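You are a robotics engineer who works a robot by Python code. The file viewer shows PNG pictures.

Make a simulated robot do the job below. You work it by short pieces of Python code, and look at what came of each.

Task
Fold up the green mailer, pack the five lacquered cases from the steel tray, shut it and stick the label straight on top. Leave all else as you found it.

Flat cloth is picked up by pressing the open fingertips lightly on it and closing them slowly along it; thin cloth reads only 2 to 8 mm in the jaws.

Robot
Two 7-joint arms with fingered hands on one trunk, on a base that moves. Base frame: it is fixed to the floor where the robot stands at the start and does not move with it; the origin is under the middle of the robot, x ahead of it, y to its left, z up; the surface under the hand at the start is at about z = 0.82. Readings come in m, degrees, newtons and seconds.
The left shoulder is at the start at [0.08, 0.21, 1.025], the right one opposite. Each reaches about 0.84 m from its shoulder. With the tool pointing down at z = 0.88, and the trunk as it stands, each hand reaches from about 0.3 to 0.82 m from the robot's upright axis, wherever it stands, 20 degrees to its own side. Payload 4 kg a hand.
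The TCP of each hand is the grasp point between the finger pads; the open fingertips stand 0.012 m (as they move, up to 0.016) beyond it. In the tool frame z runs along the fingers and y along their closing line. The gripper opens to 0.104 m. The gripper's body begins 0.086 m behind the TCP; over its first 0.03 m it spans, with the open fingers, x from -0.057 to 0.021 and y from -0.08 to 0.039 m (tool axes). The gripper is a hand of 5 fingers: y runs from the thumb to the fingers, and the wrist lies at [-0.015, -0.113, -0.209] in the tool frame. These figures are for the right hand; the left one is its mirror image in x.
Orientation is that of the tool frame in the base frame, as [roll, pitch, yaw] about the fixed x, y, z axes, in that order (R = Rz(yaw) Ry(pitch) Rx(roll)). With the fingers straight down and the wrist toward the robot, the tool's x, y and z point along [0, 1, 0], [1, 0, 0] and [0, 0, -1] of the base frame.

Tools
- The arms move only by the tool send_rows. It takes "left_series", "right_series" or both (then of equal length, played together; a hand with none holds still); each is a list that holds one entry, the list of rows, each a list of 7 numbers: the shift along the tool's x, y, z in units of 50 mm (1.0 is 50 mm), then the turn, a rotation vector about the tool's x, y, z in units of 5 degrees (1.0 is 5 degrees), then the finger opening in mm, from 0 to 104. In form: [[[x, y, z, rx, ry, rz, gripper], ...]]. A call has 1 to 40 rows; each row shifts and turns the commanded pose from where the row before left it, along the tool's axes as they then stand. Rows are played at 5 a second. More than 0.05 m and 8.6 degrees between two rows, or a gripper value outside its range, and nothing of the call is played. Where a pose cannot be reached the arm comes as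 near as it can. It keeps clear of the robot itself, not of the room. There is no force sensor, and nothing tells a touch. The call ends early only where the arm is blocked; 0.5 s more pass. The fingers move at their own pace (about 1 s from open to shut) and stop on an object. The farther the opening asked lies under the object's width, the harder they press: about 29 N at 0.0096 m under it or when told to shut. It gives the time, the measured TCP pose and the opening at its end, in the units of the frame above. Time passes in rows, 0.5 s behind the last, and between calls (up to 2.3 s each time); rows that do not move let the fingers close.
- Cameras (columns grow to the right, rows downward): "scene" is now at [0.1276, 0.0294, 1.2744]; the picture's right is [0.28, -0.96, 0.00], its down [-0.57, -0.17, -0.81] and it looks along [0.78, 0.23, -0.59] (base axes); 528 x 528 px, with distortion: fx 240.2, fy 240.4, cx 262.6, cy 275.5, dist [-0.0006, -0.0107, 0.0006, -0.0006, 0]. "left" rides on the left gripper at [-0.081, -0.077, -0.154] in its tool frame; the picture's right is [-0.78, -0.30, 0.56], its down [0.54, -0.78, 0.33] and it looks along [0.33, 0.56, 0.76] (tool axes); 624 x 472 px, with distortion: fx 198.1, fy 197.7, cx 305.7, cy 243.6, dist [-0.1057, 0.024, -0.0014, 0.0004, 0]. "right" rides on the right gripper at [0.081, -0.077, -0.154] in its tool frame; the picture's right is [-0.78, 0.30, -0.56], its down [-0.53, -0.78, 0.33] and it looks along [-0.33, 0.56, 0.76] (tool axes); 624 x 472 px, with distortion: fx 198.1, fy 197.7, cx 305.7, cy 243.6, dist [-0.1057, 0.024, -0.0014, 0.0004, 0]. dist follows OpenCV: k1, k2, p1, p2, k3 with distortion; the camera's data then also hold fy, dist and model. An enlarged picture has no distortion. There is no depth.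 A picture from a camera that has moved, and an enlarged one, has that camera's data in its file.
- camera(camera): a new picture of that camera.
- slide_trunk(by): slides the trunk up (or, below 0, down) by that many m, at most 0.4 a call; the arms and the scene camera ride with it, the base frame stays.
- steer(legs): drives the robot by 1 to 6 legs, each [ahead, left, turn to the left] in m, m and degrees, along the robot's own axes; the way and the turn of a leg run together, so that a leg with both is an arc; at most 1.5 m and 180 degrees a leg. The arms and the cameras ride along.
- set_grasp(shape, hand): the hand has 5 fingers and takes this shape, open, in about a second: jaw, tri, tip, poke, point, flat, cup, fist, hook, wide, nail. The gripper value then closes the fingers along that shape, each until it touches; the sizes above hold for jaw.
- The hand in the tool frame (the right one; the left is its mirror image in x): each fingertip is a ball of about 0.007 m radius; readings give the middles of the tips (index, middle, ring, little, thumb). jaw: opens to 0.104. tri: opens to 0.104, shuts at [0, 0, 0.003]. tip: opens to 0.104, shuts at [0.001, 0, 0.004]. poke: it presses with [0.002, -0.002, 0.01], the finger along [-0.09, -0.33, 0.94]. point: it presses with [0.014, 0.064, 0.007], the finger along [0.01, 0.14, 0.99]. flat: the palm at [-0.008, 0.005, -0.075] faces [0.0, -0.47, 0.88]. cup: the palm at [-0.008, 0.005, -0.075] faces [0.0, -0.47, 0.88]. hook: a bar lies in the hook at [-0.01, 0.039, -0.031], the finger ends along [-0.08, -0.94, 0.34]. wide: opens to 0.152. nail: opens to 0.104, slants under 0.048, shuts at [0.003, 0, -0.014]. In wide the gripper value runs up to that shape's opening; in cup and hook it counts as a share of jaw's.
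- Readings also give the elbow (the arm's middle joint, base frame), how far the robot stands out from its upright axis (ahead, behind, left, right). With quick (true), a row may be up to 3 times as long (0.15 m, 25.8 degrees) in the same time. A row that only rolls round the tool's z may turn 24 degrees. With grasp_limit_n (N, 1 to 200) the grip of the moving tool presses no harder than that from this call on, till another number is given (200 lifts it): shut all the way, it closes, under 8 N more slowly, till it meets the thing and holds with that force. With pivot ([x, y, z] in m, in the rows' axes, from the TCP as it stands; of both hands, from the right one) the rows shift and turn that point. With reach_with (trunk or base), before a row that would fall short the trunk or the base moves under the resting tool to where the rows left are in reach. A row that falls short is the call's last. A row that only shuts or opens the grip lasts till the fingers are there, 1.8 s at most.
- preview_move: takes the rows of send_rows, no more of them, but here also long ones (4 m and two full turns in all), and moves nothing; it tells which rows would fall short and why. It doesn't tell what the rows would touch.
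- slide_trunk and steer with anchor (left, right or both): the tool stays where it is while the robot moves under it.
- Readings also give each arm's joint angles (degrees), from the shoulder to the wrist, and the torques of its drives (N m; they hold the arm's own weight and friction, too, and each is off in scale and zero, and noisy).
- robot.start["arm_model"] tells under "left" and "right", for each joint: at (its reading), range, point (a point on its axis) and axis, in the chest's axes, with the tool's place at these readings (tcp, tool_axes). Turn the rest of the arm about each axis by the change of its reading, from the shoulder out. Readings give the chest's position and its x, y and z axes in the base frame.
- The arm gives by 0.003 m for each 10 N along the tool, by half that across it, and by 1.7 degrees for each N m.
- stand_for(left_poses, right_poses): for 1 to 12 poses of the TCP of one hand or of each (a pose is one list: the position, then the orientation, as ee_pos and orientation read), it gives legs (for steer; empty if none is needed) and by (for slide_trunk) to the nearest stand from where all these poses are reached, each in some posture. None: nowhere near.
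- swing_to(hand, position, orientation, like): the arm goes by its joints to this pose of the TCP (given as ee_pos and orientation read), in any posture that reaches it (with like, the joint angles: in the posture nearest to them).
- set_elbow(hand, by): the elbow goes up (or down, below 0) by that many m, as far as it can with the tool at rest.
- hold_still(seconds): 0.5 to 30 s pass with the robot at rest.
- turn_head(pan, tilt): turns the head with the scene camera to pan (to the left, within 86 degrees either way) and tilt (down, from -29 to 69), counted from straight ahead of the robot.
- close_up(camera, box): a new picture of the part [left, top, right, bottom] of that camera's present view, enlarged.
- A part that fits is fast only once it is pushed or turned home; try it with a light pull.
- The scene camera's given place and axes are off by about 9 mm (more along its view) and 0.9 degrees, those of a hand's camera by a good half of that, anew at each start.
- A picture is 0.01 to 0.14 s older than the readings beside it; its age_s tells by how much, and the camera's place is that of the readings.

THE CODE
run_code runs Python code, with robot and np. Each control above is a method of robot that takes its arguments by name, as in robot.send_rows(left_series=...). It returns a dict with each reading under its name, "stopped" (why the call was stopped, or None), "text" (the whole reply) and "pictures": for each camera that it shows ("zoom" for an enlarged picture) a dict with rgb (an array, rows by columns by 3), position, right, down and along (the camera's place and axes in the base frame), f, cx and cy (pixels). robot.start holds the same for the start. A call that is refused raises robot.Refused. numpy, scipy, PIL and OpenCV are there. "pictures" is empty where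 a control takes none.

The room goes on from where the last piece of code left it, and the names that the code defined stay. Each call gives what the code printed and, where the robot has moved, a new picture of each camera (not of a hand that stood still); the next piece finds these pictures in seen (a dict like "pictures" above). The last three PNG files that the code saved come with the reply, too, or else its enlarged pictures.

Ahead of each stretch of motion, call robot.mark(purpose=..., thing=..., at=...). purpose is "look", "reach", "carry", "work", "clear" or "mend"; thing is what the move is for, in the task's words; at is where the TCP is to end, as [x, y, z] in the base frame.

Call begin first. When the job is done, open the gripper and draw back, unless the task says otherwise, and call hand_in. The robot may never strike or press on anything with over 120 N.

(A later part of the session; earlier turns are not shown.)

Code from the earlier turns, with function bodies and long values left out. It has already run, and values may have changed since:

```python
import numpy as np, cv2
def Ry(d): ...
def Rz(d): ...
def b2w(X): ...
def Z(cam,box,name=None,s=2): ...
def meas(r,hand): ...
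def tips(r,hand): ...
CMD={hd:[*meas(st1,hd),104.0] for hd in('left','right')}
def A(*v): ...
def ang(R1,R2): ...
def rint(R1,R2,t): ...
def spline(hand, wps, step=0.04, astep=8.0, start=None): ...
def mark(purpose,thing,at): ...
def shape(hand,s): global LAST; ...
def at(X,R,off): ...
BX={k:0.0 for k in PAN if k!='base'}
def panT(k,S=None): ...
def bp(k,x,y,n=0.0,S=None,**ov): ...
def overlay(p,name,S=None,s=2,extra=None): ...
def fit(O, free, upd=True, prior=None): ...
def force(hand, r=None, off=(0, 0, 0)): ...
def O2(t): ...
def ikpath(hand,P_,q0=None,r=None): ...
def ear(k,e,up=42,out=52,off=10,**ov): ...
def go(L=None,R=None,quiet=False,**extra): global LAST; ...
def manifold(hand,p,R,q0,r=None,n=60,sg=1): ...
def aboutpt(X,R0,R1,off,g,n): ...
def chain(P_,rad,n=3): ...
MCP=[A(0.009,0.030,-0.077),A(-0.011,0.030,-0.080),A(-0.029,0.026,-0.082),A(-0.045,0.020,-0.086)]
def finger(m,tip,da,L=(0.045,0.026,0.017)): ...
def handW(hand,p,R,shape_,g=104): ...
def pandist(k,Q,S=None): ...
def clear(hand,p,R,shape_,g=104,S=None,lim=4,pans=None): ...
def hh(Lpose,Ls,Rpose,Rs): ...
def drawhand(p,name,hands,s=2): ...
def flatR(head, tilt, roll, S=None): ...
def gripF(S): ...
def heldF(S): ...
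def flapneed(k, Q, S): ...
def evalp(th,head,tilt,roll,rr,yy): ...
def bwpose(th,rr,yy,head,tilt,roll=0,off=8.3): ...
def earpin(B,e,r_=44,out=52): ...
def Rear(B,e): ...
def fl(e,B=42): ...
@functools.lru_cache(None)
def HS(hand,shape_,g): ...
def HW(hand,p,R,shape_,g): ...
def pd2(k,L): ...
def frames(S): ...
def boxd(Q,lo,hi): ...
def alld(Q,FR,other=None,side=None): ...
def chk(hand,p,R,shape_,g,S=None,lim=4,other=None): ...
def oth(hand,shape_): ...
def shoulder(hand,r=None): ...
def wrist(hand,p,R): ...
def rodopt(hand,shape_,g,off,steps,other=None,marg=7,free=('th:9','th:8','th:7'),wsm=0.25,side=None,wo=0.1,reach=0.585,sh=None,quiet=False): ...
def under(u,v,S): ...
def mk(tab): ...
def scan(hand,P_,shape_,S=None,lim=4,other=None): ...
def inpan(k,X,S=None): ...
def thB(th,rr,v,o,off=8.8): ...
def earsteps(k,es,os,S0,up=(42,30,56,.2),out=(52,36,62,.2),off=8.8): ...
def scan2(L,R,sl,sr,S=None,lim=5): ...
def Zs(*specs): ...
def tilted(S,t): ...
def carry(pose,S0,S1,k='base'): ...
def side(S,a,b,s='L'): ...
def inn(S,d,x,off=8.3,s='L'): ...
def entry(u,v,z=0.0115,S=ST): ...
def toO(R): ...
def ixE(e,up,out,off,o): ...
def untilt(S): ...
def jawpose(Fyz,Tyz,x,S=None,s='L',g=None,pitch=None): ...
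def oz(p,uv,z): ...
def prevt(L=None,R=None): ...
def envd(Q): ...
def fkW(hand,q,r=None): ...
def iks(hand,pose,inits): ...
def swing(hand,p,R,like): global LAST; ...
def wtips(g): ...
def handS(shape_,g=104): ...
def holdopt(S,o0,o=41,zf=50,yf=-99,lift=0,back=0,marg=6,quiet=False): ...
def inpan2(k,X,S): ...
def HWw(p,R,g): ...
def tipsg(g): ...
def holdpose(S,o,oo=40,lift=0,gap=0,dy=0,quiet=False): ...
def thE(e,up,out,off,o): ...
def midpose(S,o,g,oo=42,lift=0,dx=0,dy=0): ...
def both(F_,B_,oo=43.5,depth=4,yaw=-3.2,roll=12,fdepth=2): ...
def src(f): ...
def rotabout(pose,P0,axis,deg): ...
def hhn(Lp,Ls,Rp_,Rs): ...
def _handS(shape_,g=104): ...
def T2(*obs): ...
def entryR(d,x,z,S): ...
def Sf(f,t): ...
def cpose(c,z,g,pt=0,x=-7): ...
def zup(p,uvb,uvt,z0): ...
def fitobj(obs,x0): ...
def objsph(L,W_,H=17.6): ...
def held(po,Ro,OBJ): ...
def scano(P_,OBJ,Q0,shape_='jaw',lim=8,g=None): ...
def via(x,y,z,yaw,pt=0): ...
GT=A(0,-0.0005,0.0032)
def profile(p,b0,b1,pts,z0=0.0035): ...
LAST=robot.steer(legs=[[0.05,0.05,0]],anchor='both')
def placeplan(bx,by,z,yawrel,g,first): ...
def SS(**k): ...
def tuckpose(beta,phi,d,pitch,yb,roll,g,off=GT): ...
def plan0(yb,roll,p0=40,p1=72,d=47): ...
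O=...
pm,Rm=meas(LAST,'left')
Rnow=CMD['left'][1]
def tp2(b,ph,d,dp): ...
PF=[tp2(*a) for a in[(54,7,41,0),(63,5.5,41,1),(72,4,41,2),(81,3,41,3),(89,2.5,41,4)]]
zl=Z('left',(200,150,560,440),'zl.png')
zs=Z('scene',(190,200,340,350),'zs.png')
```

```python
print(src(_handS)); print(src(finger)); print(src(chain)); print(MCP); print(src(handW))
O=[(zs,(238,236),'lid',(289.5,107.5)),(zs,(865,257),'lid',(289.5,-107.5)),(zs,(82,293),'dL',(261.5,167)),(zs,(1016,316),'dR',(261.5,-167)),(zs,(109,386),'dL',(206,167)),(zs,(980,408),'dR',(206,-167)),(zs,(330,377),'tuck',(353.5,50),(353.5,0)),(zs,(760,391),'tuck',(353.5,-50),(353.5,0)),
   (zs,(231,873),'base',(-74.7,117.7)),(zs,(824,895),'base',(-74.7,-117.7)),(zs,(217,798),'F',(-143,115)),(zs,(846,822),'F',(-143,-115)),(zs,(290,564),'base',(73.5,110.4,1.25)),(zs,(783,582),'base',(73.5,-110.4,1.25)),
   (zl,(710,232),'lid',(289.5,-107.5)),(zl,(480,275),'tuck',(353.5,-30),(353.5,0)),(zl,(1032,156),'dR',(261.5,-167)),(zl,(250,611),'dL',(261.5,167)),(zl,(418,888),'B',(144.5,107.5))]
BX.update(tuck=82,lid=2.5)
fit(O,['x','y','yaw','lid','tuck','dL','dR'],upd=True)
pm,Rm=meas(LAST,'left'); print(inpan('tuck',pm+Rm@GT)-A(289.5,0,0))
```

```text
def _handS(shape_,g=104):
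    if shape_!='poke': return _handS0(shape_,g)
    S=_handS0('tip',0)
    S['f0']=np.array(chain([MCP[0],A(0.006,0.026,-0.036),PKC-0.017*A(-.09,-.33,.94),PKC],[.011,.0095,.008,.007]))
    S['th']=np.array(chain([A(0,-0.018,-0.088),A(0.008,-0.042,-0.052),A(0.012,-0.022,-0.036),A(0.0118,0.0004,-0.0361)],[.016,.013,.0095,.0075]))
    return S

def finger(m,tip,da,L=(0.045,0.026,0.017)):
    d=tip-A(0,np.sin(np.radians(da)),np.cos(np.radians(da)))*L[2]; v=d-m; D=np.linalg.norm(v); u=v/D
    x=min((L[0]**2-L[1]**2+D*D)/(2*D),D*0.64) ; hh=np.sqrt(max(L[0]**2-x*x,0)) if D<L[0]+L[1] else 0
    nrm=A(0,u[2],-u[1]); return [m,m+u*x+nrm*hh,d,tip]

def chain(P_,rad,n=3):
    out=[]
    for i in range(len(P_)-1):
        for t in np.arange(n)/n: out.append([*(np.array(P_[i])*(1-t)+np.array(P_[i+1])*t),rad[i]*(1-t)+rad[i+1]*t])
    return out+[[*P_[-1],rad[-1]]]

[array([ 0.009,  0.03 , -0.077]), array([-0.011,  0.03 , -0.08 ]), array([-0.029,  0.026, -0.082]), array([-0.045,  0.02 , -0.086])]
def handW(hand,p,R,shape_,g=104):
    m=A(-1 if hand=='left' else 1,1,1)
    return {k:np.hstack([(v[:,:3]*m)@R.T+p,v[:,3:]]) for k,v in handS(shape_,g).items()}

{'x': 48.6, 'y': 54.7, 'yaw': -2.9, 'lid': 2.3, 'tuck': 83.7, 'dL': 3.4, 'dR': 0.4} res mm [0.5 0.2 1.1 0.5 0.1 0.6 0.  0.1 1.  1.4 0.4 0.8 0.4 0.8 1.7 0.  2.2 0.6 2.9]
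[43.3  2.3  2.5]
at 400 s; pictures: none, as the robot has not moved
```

```python
_hS1=handS
def handS(shape_,g=104):
    if shape_!='tri': return _hS1(shape_,g)
    S=dict(_hS1('jaw',g))
    for i,x in((0,0.0085),(1,-0.0085)):
        tip=S['f%d'%i][-1,:3].copy(); dx=x-tip[0]; v=S['f%d'%i].copy(); v[:,0]+=np.linspace(0,1,len(v))*dx; S['f%d'%i]=v
    S['f2']=np.array(chain([MCP[2],A(-0.028,0.02,-0.04),A(-0.026,-0.005,-0.043),A(-0.025,-0.006,-0.06)],[.011,.0095,.008,.007]))
    S['f3']=np.array(chain([MCP[3],A(-0.042,0.012,-0.05),A(-0.038,-0.008,-0.052),A(-0.036,-0.007,-0.066)],[.011,.0095,.008,.007]))
    return S
HS.cache_clear()
def frameYZ(y,z):
    y=y/np.linalg.norm(y); z=z-y*(z@y); z/=np.linalg.norm(z); return np.stack([np.cross(y,z),y,z],1)
def flappose(hand,al,ah,w,s,g,tilt=0,phi=0,S=None,dn=0):
    # pinch on the flap folded by al; the closing line as for a flap at ah; tilt: fingers swung down
    sg=1 if hand=='left' else -1; k='dL' if sg>0 else 'dR'
    S=dict(S or BX,lid=phi); Rk,_=panT(k,dict(S,**{k:ah}))
    y=-Rk[:,2]; z=-sg*Rk[:,1]*np.cos(np.radians(tilt))-Rk[:,0]*np.sin(np.radians(tilt))
    R=frameYZ(y,z); return (at(bp(k,144.5+s,sg*(107.5+w),dn,S=dict(S,**{k:al})),R,GT),R,g)
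qL=LAST['left_joint angles']; qR=LAST['right_joint angles']
for tilt in(0,15,30):
  print('== tilt',tilt)
  for al,ah,g in[(0,30,40),(0,30,4),(40,68,2),(60,68,2),(82,68,2)]:
    L=flappose('left',al,ah,37,92,g,tilt); R_=flappose('right',al,ah,37,92,g,tilt); S=SS(lid=0,dL=al,dR=al,tuck=45)
    print(al,ah,L[0].round(3),wrist('left',*L[:2]).round(3),wrist('right',*R_[:2]).round(3),hhn(L,'tri',R_,'tri'),'|',chk('left',L[0],L[1],'tri',g,S,5),'|',ikpath('left',[L]*3)[-1][0],ikpath('right',[R_]*3)[-1][0])
```

```text
== tilt 0
0 30 [0.129 0.198 0.164] [-0.067  0.333  0.148] [-0.094 -0.21   0.148] 248 Lth:9 Rth:9 |  | [-88. -31.  68.  93.  -9.  11. 127.] [ 49.  -8. -28.  97.  87. -42.  -1.]
0 30 [0.129 0.198 0.164] [-0.067  0.333  0.148] [-0.094 -0.21   0.148] 265 Lth:9 Rth:9 | f0:6-dL -1 | [-88. -31.  68.  93.  -9.  11. 127.] [ 49.  -8. -28.  97.  87. -42.  -1.]
40 68 [0.103 0.19  0.164] [-0.134  0.175  0.148] [-0.145 -0.047  0.148] 126 Lwrist:2 Rwrist:2 | th:9-dL -1 | [ 11. -14. -32. 104. -90. -32. 172.] [ 76. -50. -47. 102. 121. -23. -70.]
60 68 [0.094 0.18  0.164] [-0.143  0.166  0.148] [-0.153 -0.036  0.148] 106 Lwrist:2 Rwrist:2 | th:9-dL -0 | [  6. -15. -30. 104. -90. -36. 172.] [ 75. -52. -46. 103. 123. -25. -73.]
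82 68 [0.089 0.167 0.164] [-0.148  0.153  0.148] [-0.157 -0.023  0.148] 80 Lwrist:2 Rwrist:2 | th:6-dL -3 | [  3. -14. -31. 104. -90. -40. 172.] [ 75. -55. -46. 102. 125. -27. -77.]
== tilt 15
0 30 [0.129 0.198 0.165] [-0.066  0.33   0.203] [-0.093 -0.208  0.203] 247 Lth:9 Rth:9 |  | [-54.  -4.  62. 102.  59. -39.  25.] [ 48.  -6. -30. 106.  58. -45.  19.]
0 30 [0.129 0.198 0.165] [-0.066  0.33   0.203] [-0.093 -0.208  0.203] 265 Lth:9 Rth:9 | f1:6-dL -2 | [-54.  -4.  62. 102.  59. -39.  25.] [ 48.  -6. -30. 106.  58. -45.  19.]
40 68 [0.103 0.19  0.165] [-0.131  0.174  0.203] [-0.142 -0.046  0.203] 124 Lwrist:2 Rwrist:2 | f1:6-dL -2 | [ 42. -21. -54. 109. -68. -29. 133.] [ 73. -51. -54. 112.  42.  -5.  -2.]
60 68 [0.094 0.18  0.164] [-0.14   0.164  0.203] [-0.15  -0.035  0.203] 104 Lwrist:2 Rwrist:2 | th:9-dL -0 | [ 39. -22. -54. 110. -72. -30. 137.] [ 70. -52. -53. 112.  55.  -3. -15.]
82 68 [0.089 0.167 0.164] [-0.145  0.151  0.203] [-0.154 -0.022  0.203] 77 Lwrist:2 Rwrist:2 | th:6-dL -3 | [ 34. -21. -54. 109. -75. -35. 141.] [ 48. -33. -55. 111.  96.  24. -40.]
== tilt 30
0 30 [0.129 0.198 0.165] [-0.058  0.314  0.256] [-0.084 -0.193  0.256] 247 Lth:9 Rth:9 |  | [ 11.   3.  -4. 108.  34. -53.  37.] [ 48.  -1. -35. 112.  33. -53.  36.]
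0 30 [0.129 0.198 0.165] [-0.058  0.314  0.256] [-0.084 -0.193  0.256] 265 Lth:9 Rth:9 | f1:6-dL -3 | [ 11.   3.  -4. 108.  34. -53.  37.] [ 48.  -1. -35. 112.  33. -53.  36.]
40 68 [0.103 0.189 0.165] [-0.116  0.166  0.256] [-0.126 -0.04   0.256] 110 Lwrist:2 Rwrist:2 | f1:9-dL -2 | [ 18.  -4. -45. 114. -48. -61. 117.] [ 72. -44. -67. 117. -50. -29.  82.]
60 68 [0.095 0.18  0.165] [-0.124  0.157  0.256] [-0.134 -0.03   0.256] 91 Lwrist:2 Rwrist:2 | f1:9-dL -0 | [ 17.  -5. -47. 114. -50. -62. 119.] [ 69. -44. -67. 117. -55. -29.  87.]
82 68 [0.089 0.167 0.165] [-0.13   0.144  0.256] [-0.138 -0.016  0.256] 64 Lwrist:2 Rwrist:2 | th:6-dL -2 | [ 14.  -4. -47. 114. -52. -65. 121.] [ 64. -40. -68. 116. -62. -34.  98.]
at 400 s; pictures: none, as the robot has not moved
```

```python
TILT=25
Rnow=CMD['left'][1]
def tp3(b,ph,d,g,dz=-0.002): return (at(bp('tuck',289.5+d,0,2,S=SS(lid=ph,tuck=b)),Rnow,GT)+A(0.002,0,dz),Rnow,g)
P0=[tp3(94,2,43,0,-0.006),tp3(78,1.5,44,4),tp3(62,1,47,16,0),tp3(52,1,58,32,0)]
fL=flappose('left',2,32,36,92,44,TILT,phi=1); fR=flappose('right',1,32,36,92,44,TILT,phi=1)
PL=P0+spline('left',[(P0[-1][0]+A(-0.035,0.012,0.002),rint(Rnow,fL[1],0.1),42),(A(0.02,0.15,0.23),rint(Rnow,fL[1],0.5),48),(A(0.065,0.235,0.2),rint(Rnow,fL[1],0.85),50),(fL[0]-0.035*fL[1][:,2],fL[1],48),fL],step=0.035,astep=7,start=P0[-1])
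cR=CMD['right'][:2]+[104.0]
PR=spline('right',[(A(0.02,-0.175,0.17),rint(cR[1],fR[1],0.5),75),(A(0.075,-0.135,0.185),rint(cR[1],fR[1],0.87),55),(fR[0]-0.035*fR[1][:,2],fR[1],48),fR],step=0.035,astep=7.5,start=cR)
print(len(PL),len(PR),ang(cR[1],fR[1]),ang(Rnow,fL[1]))
if len(PR)<len(PL): PR=[tuple(cR)]*(len(PL)-len(PR))+PR
else: PL=PL+[PL[-1]]*(len(PR)-len(PL))
scan2(PL,PR,'tri','tri',S=lambda i:SS(lid=1,tuck=[94,78,62,52][i] if i<4 else 50),lim=7)
print(prevt(PL,PR)); print(ikpath('left',PL)[-1],ikpath('right',PR)[-1])
def stage1(hand): return [flappose(hand,al,ah,w,s,g,TILT,phi=1) for al,ah,w,s,g in[(2,32,36,92,28),(2,32,36,92,16),(3,32,36,92,9),(4,32,36,92,4),(5,33,36,92,0),(7,36,36,91,0),(12,43,36,90,0),(19,50,36,89,0),(27,57,35.5,89,0),(35,63,35,89,0),(44,68,35,89,0),(54,70,35,89,0),(64,71,35,89,0),(74,72,35,89,0),(83,72,35,89,0)]]
print(prevt(PL+stage1('left'),PR+stage1('right')))
```

```text
19 17 117.78448481668845 94.94296978807245
0 L [0.074 0.053 0.205] f1:9-tuck -7 | R [-0.03 -0.21  0.15]  | hh 76
1 L [0.074 0.053 0.221] f1:9-tuck -3 | R [-0.03 -0.21  0.15]  | hh 74
2 L [0.076 0.053 0.237] f1:7-tuck 4 | R [-0.025 -0.207  0.152]  | hh 79
every row is in reach
(array([-50.,  -2.,  56., 108.,  39., -44.,  36.]), np.float64(0.0), np.float64(0.0)) (array([ 39.,  -5., -25., 111.,  39., -46.,  32.]), np.float64(0.0), np.float64(0.0))
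every row is in reach
at 400 s; pictures: scene
```

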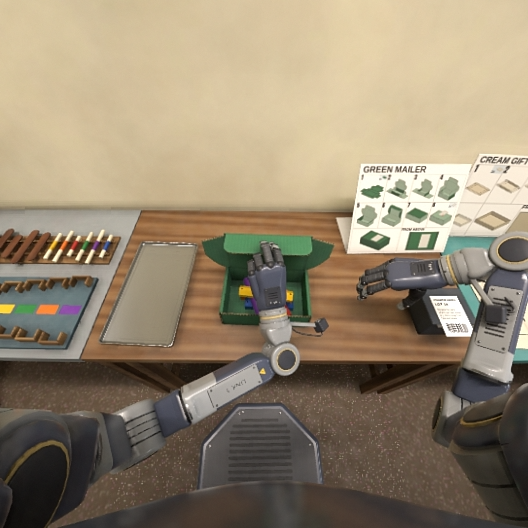

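```python
mark('reach','side flaps of the green mailer',fR[0])
shape('right','tri')
mark('reach','side flaps of the green mailer',fL[0])
go(PL,PR,grasp_limit_n=15)
print(b2w(np.array(LAST['left_elbow'])).round(3),b2w(np.array(LAST['right_elbow'])).round(3),LAST['left_fingertips'],LAST['right_fingertips'])
zs=Z('scene',(185,195,345,355),'zs.png'); zl=Z('left',(180,130,480,400),'zl.png'); zr=Z('right',(144,130,444,400),'zr.png')
```

```text
right tri 0.099 [[0.0088, 0.0588, 0.0036], [-0.0081, 0.0579, 0.003], [-0.0255, -0.0075, -0.0532], [-0.0366, -0.0082, -0.0572], [0.0004, -0.0591, 0.002]]
left p [0.1244 0.2008 0.166 ] err mm [-1.5  3.7  0.9] rot [-0.1 -0.  -0.3] gap 0.0444 q [-68.  -4.  73. 109.  40. -44.  39.] tq [0.44, 1.4, -0.63, 4.95, 0.21, 1.02, -0.04]
right p [ 0.1109 -0.0937  0.166 ] err mm [-0.8  1.2  0.9] rot [-0.2 -0.   0.2] gap 0.0416 q [ 74.  -9. -55. 112.  39. -50.  26.] tq [0.65, 2.27, 1.42, 6.62, 0.59, 0.82, -0.07]
[-0.351  0.303  0.126] [-0.361 -0.084  0.132] [[-0.0092, 0.0292, 0.0038], [0.0094, 0.0285, 0.0045], [0.0248, -0.007, -0.0546], [0.0368, -0.0086, -0.0623], [-0.0003, -0.0301, 0.003]] [[0.0091, 0.028, 0.0039], [-0.0095, 0.028, 0.0024], [-0.0258, -0.0069, -0.0556], [-0.0357, -0.0084, -0.0623], [0.0005, -0.0262, 0.0019]]
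at 406 s; pictures: scene, right, left, zs.png, zl.png, zr.png
```

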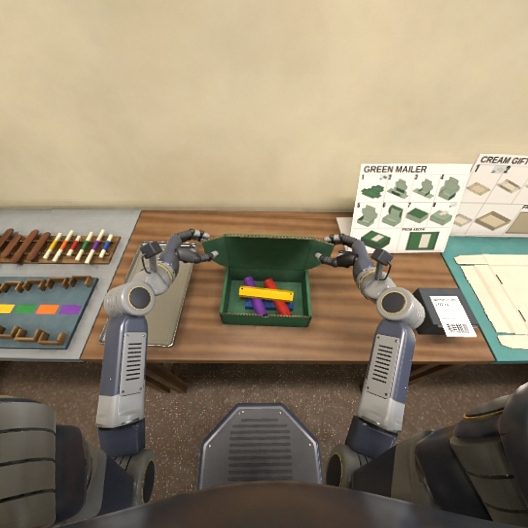

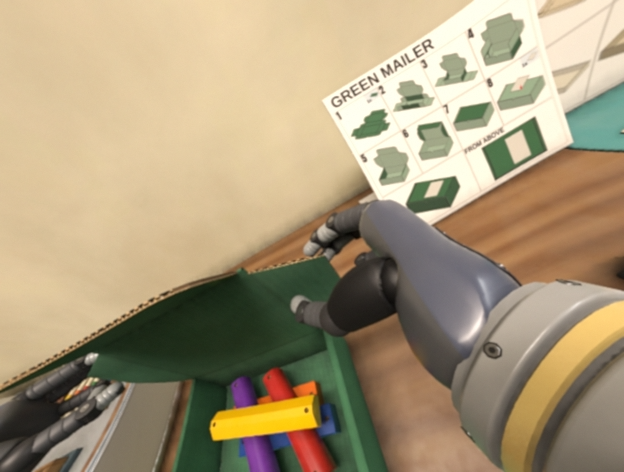

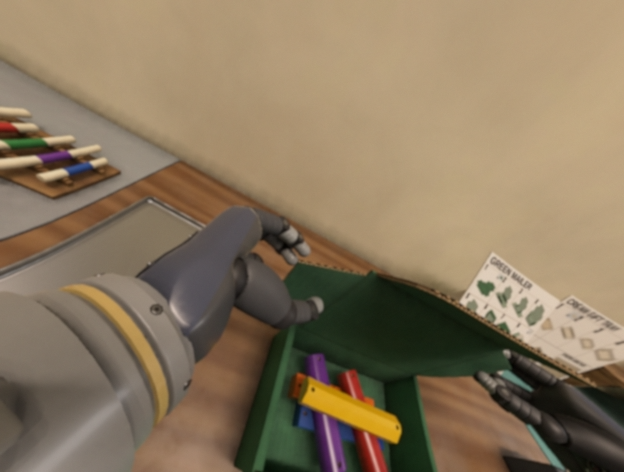

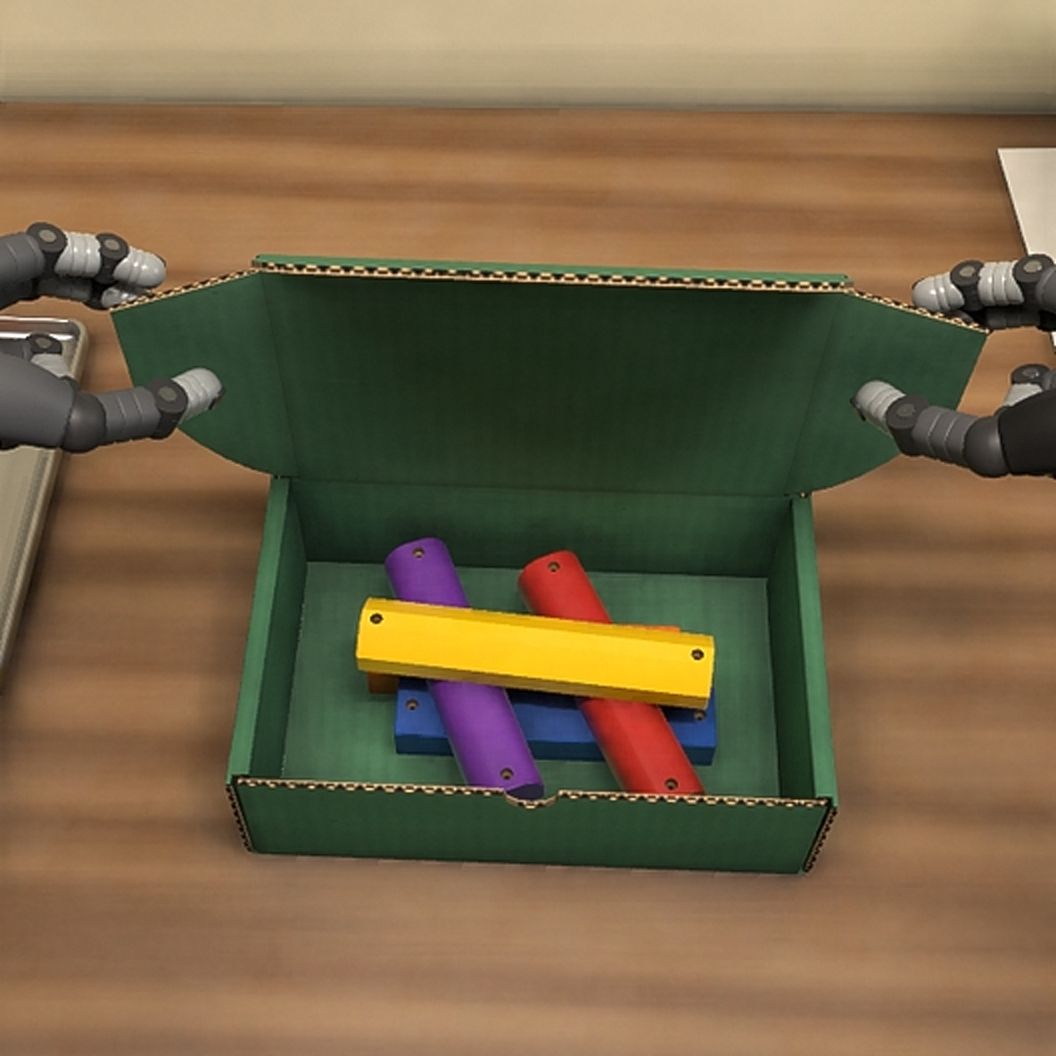

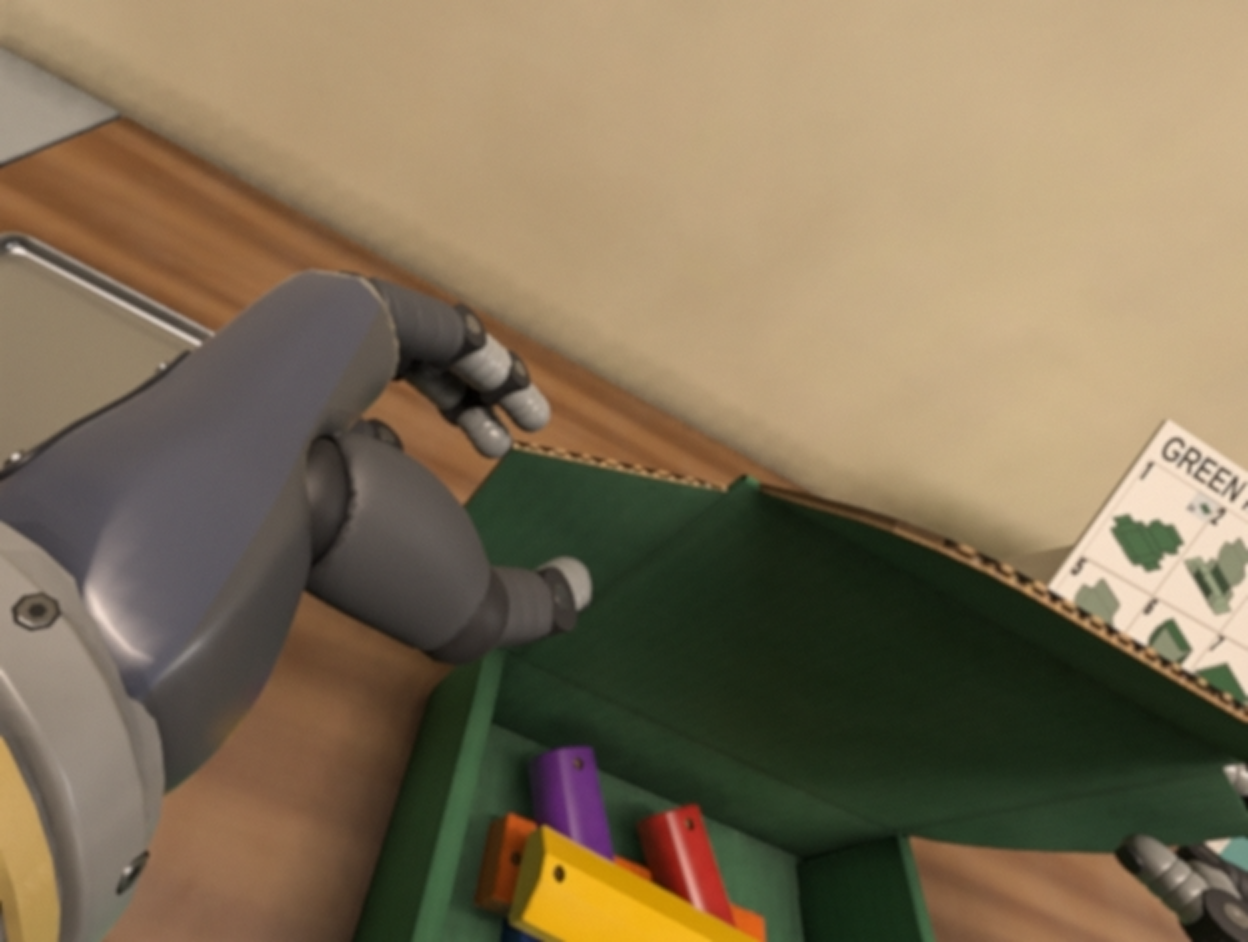

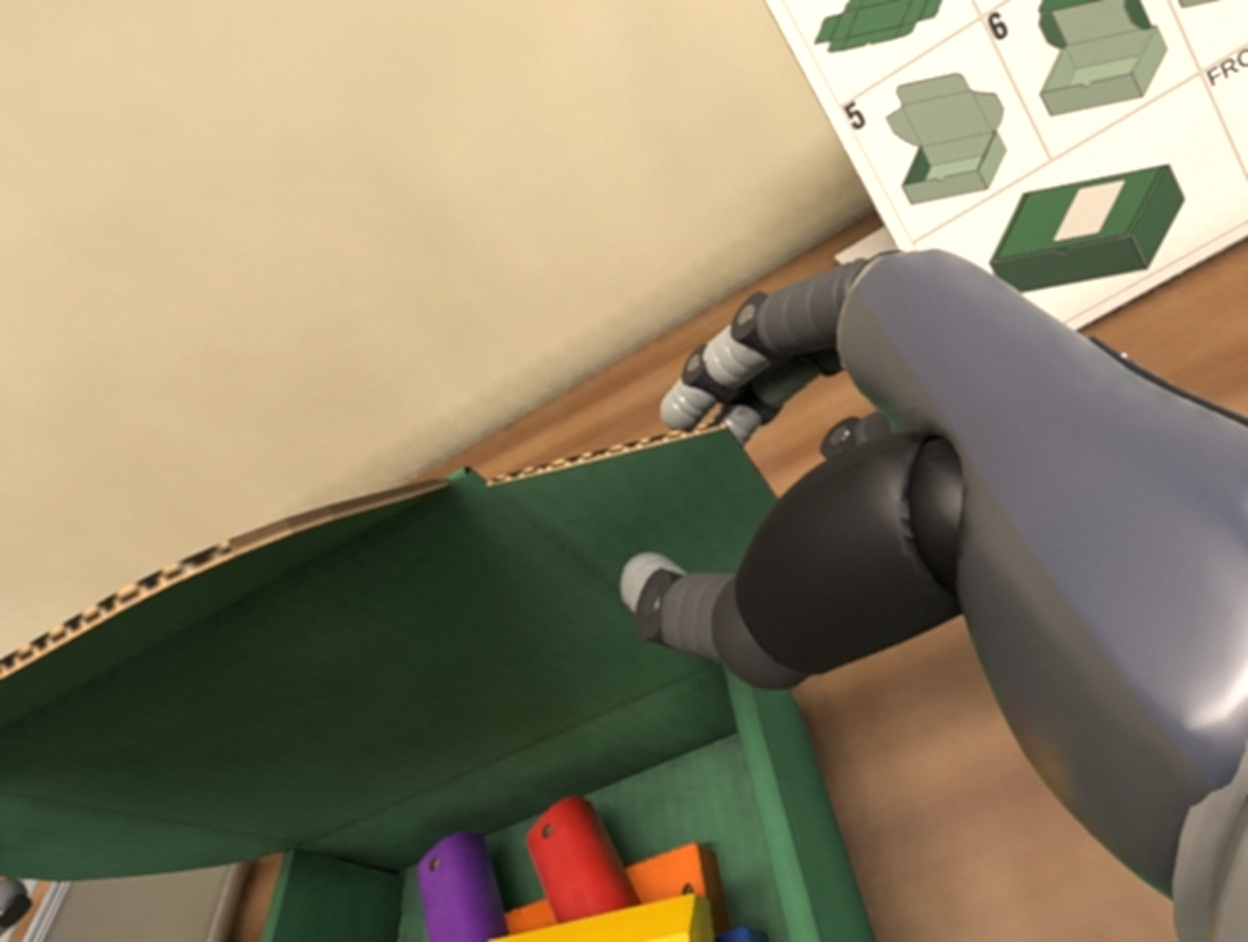

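```python
print('yellow top',T2((zs,(375,618)),(zl,(559,874))),'purple',T2((zs,(418,553)),(zl,(578,763))),T2((zr,(434,864)),(zl,(578,763))),'red',T2((zs,(553,567)),(zr,(546,831))),T2((zr,(546,831)),(zl,(688,824))))
O=[(zs,(257,256),'lid',(289.5,107.5)),(zs,(846,276),'lid',(289.5,-107.5)),(zs,(111,309),'dL',(261.5,167)),(zs,(989,331),'dR',(261.5,-167)),(zs,(400,273),'tuck',(353.5,50),(353.5,0)),(zs,(700,283),'tuck',(353.5,-50),(353.5,0)),
   (zs,(251,851),'base',(-74.7,117.7)),(zs,(806,872),'base',(-74.7,-117.7)),(zs,(238,781),'F',(-143,115)),(zs,(827,803),'F',(-143,-115)),(zs,(307,561),'base',(73.5,110.4,1.25)),(zs,(768,578),'base',(73.5,-110.4,1.25)),
   (zl,(746,477),'lid',(289.5,107.5)),(zl,(514,445),'dL',(261.5,167)),(zl,(1100,624),'tuck',(353.5,50),(353.5,0)),(zl,(799,858),'base',(73.5,-110.4,1.25)),(zl,(492,724),'base',(73.5,110.4,1.25)),
   (zr,(467,467),'lid',(289.5,-107.5)),(zr,(727,425),'dR',(261.5,-167)),(zr,(100,608),'tuck',(353.5,-50),(353.5,0)),(zr,(736,735),'base',(73.5,-110.4,1.25)),(zr,(404,871),'base',(73.5,110.4,1.25))]
BX.update(tuck=50)
fit(O,['x','y','z','yaw','lid','tuck','dL','dR'],upd=False)
fit(O,['x','y','yaw','lid','tuck','dL','dR'],upd=True)
for hd,k in(('left','dL'),('right','dR')): print([ (np.abs(inpan(k,t)*A(1,1,0))+inpan(k,t)*A(0,0,1)-A(144.5,107.5,0)).round(1).tolist() for t in tips(LAST,hd)[[0,1,4]]])
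```

```text
yellow top (array([0.0594, 0.1229, 0.0623]), array([0.5, 0.5])) purple (array([0.1069, 0.106 , 0.0406]), array([0.2, 0.2])) (array([0.1074, 0.1061, 0.041 ]), array([0.8, 0.8])) red (array([0.0994, 0.0452, 0.041 ]), array([0.5, 0.5])) (array([0.099 , 0.0453, 0.041 ]), array([0.9, 0.9]))
{'x': 46.7, 'y': 54.5, 'z': 6.0, 'yaw': -3.1, 'lid': 2.9, 'tuck': 45.4, 'dL': 5.5, 'dR': 0.9} res mm [ 1.2  2.   1.6  2.4  0.3  0.5  0.7  1.   0.5  0.9  0.9  1.   4.1  2.8  1.   2.5 25.4  4.2  2.1  0.4 23.8  4.9]
{'x': 47.8, 'y': 54.3, 'yaw': -3.1, 'lid': 2.1, 'tuck': 44.8, 'dL': 4.7, 'dR': 0.1} res mm [ 1.   0.9  0.3  1.   0.8  0.5  1.5  1.5  0.7  0.9  0.6  0.8  1.   1.7  0.3  1.6 26.8  1.6  1.3  1.1 25.3  2.4]
[[100.5, 49.7, -31.1], [83.4, 55.8, -26.9], [93.9, 26.6, 23.8]]
[[100.3, 45.3, -28.4], [84.2, 53.2, -23.3], [94.3, 21.6, 20.8]]
at 406 s; pictures: none, as the robot has not moved
```

```python
O=[o for i,o in enumerate(O) if i not in(16,20)]
fit(O,['x','y','yaw','lid','tuck','dL','dR'],upd=True)
def stage1(hand,rows,b): return [(w_[0]+b,w_[1],w_[2]) for w_ in[flappose(hand,al,ah,w,s,g,TILT,phi=1.5) for al,ah,w,s,g in rows]]
rows=[(2,32,36,92,28),(2,32,36,92,16),(3,32,36,92,9),(4,32,36,92,4),(5,33,36,92,0),(7,36,36,91,0),(12,43,36,90,0),(19,50,36,89,0),(27,57,36,89,0),(35,63,36,88.5,0),(44,68,36,88.5,0)]
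bL=A(0.001,-0.003,0); bR=A(0.0005,0,0)
PL=stage1('left',rows,bL); PR=stage1('right',rows,bR); print(prevt(PL,PR))
mark('work','side flaps of the green mailer',flappose('left',83,72,35,89,0,TILT)[0])
go(PL,PR,grasp_limit_n=18); print(force('left'),force('right'),LAST['left_fingertips'],LAST['right_fingertips'])
print(b2w(np.array(LAST['left_elbow'])).round(3),b2w(np.array(LAST['right_elbow'])).round(3))
zs=Z('scene',(185,195,345,355),'zs.png'); zl=Z('left',(180,130,480,400),'zl.png'); zr=Z('right',(144,130,444,400),'zr.png')
overlay(zs,'zs.png',S=SS(lid=1.5,dL=44,dR=44))
```

```text
{'x': 48.6, 'y': 54.4, 'yaw': -3.1, 'lid': 2.4, 'tuck': 44.5, 'dL': 5.0, 'dR': 0.1} res mm [1.1 0.9 0.3 0.9 0.8 0.5 0.7 1.1 0.2 0.3 0.1 0.3 1.  1.7 0.4 2.3 1.7 1.3 1.2 1.1]
every row is in reach
left p [0.0983 0.1886 0.1663] err mm [-2.7  4.9  5.5] rot [-0.5 -0.3 -0.4] gap 0.0057 q [-49.  -8.  17. 114. -53. -57. 132.] tq [-0.91, 3.55, -1.62, 3.08, -0.16, 0.77, -0.17]
right p [ 0.0837 -0.0821  0.1626] err mm [-2.   0.7  1.8] rot [-0.3 -0.3 -0.3] gap 0.0071 q [ 78. -58. -56. 116.   1.  -9.  26.] tq [0.02, -5.37, -0.55, 2.12, -0.46, -0.62, -0.35]
[-0.5 -2.5 -4.9] [-2.1  1.8 -7.3] [[-0.0081, 0.0067, 0.0022], [0.0082, 0.0102, 0.0037], [0.0246, -0.0041, -0.0652], [0.0375, -0.0061, -0.0696], [-0.0002, -0.0051, 0.001]] [[0.0082, 0.0067, 0.0019], [-0.0096, 0.0099, 0.0039], [-0.0252, -0.004, -0.0659], [-0.0374, -0.0055, -0.0716], [0.0002, -0.0047, 0.0013]]
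[-0.368  0.326  0.13 ] [-0.396  0.113  0.275]
at 410 s; pictures: scene, right, left, zl.png, zr.png, zs.png
```

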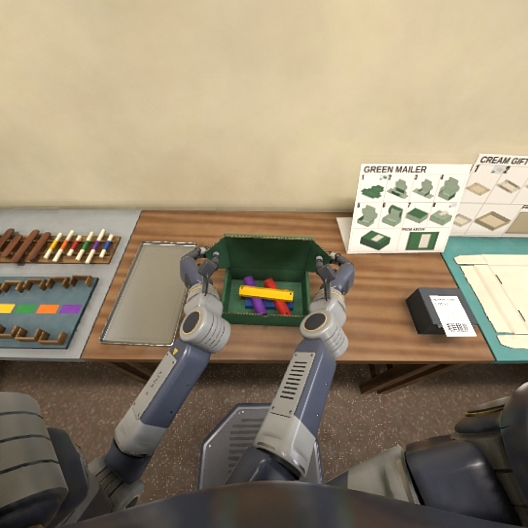

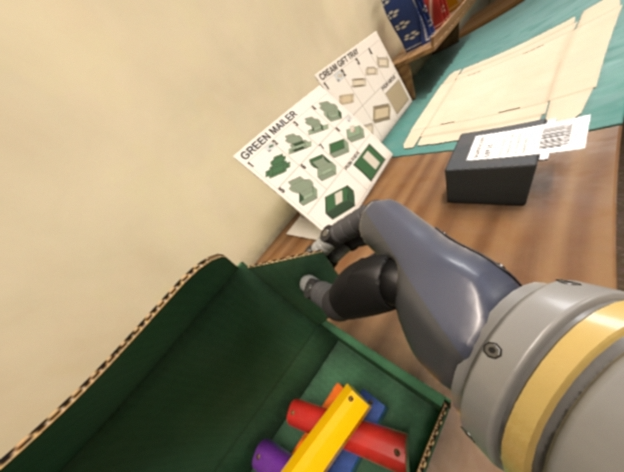

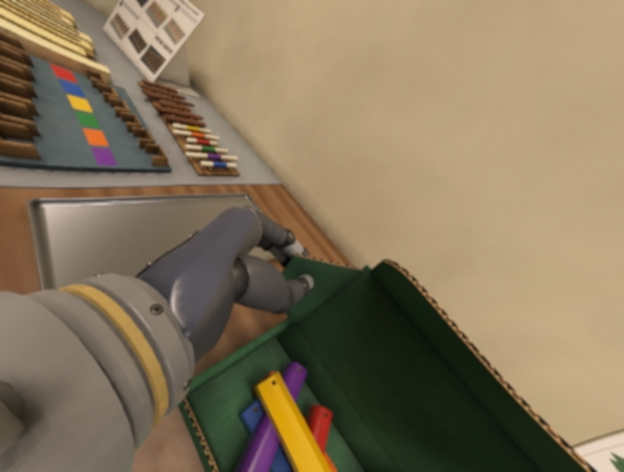

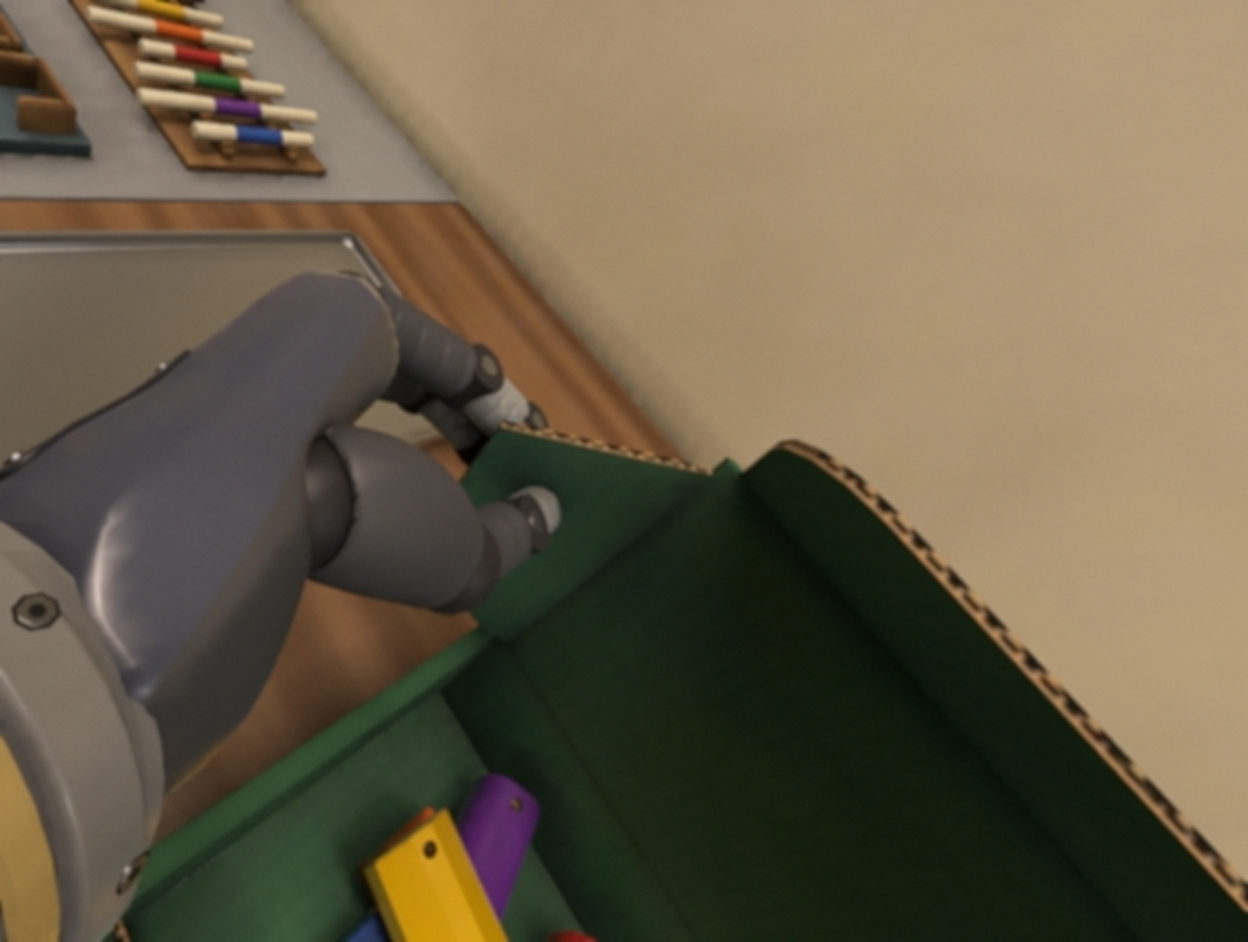

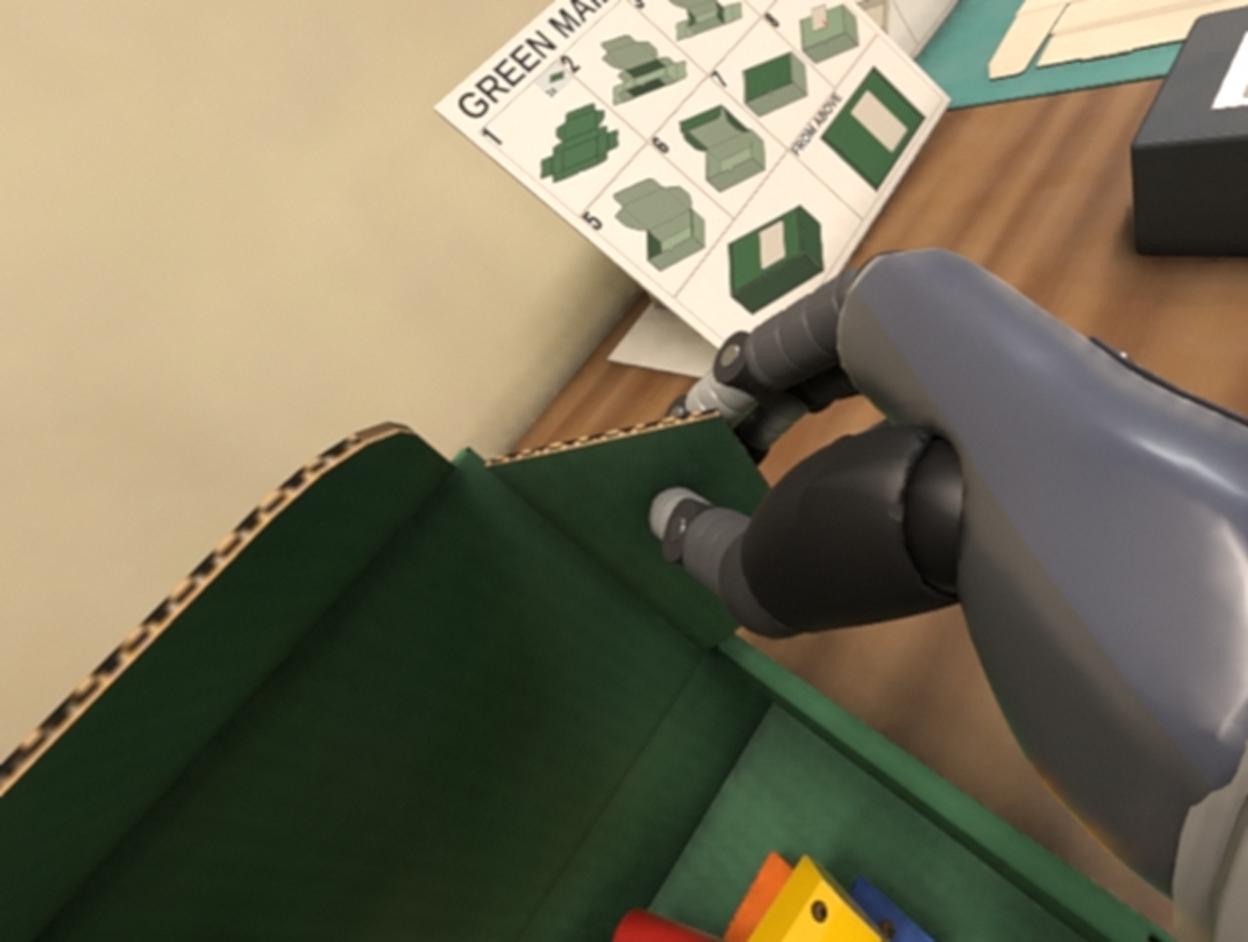

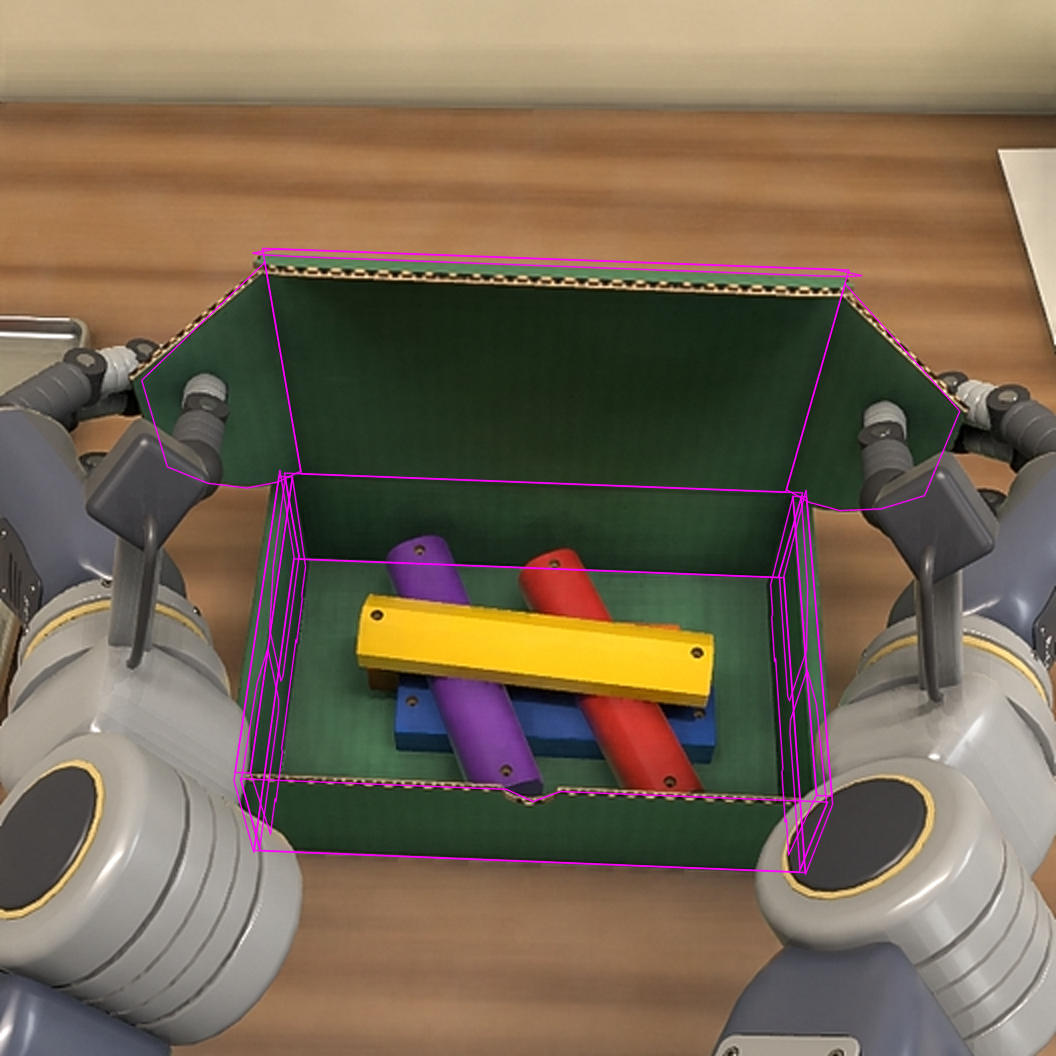

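```python
rows=[(53,68,36,88.5,0),(62,68,36,88.5,0),(71,69,36,88.5,0),(80,70,36,88.5,0),(88,71,36,88.5,0)]
bL=A(0.002,-0.005,-0.001); bR=A(0.0015,0.001,0.001)
PL=stage1('left',rows,bL); PR=stage1('right',rows,bR); print(prevt(PL,PR),hhn(PL[-1],'tri',PR[-1],'tri'))
go(PL,PR); print(force('left'),force('right'))
print(b2w(np.array(LAST['left_elbow'])).round(3),b2w(np.array(LAST['right_elbow'])).round(3))
zs=Z('scene',(185,195,345,355),'zs.png'); zl=Z('left',(180,130,480,400),'zl.png'); zr=Z('right',(144,130,444,400),'zr.png')
overlay(zs,'zs.png',S=SS(lid=1.5,dL=85,dR=85))
```

```text
every row is in reach 32 Lwrist:2 Rwrist:2
left p [0.0868 0.1651 0.1643] err mm [-2.9  7.5  4.9] rot [-0.1 -0.5 -0.1] gap 0.0052 q [-52.  -5.  12. 111. -61. -66. 138.] tq [-1.9, 3.69, -2.46, 1.99, 0.14, 1.16, -0.28]
right p [ 0.0741 -0.0593  0.1634] err mm [-3.  -2.9  2. ] rot [-0.3 -0.2 -0.5] gap 0.0065 q [ 77. -66. -56. 113.  -2.   0.  24.] tq [-0.96, -6.62, -1.93, 1.18, -0.37, -0.68, -0.32]
[ 0.8 -4.8 -6.5] [-0.9  4.1 -5.2]
[-0.354  0.318  0.129] [-0.404  0.131  0.311]
at 412 s; pictures: scene, right, left, zl.png, zr.png, zs.png
```

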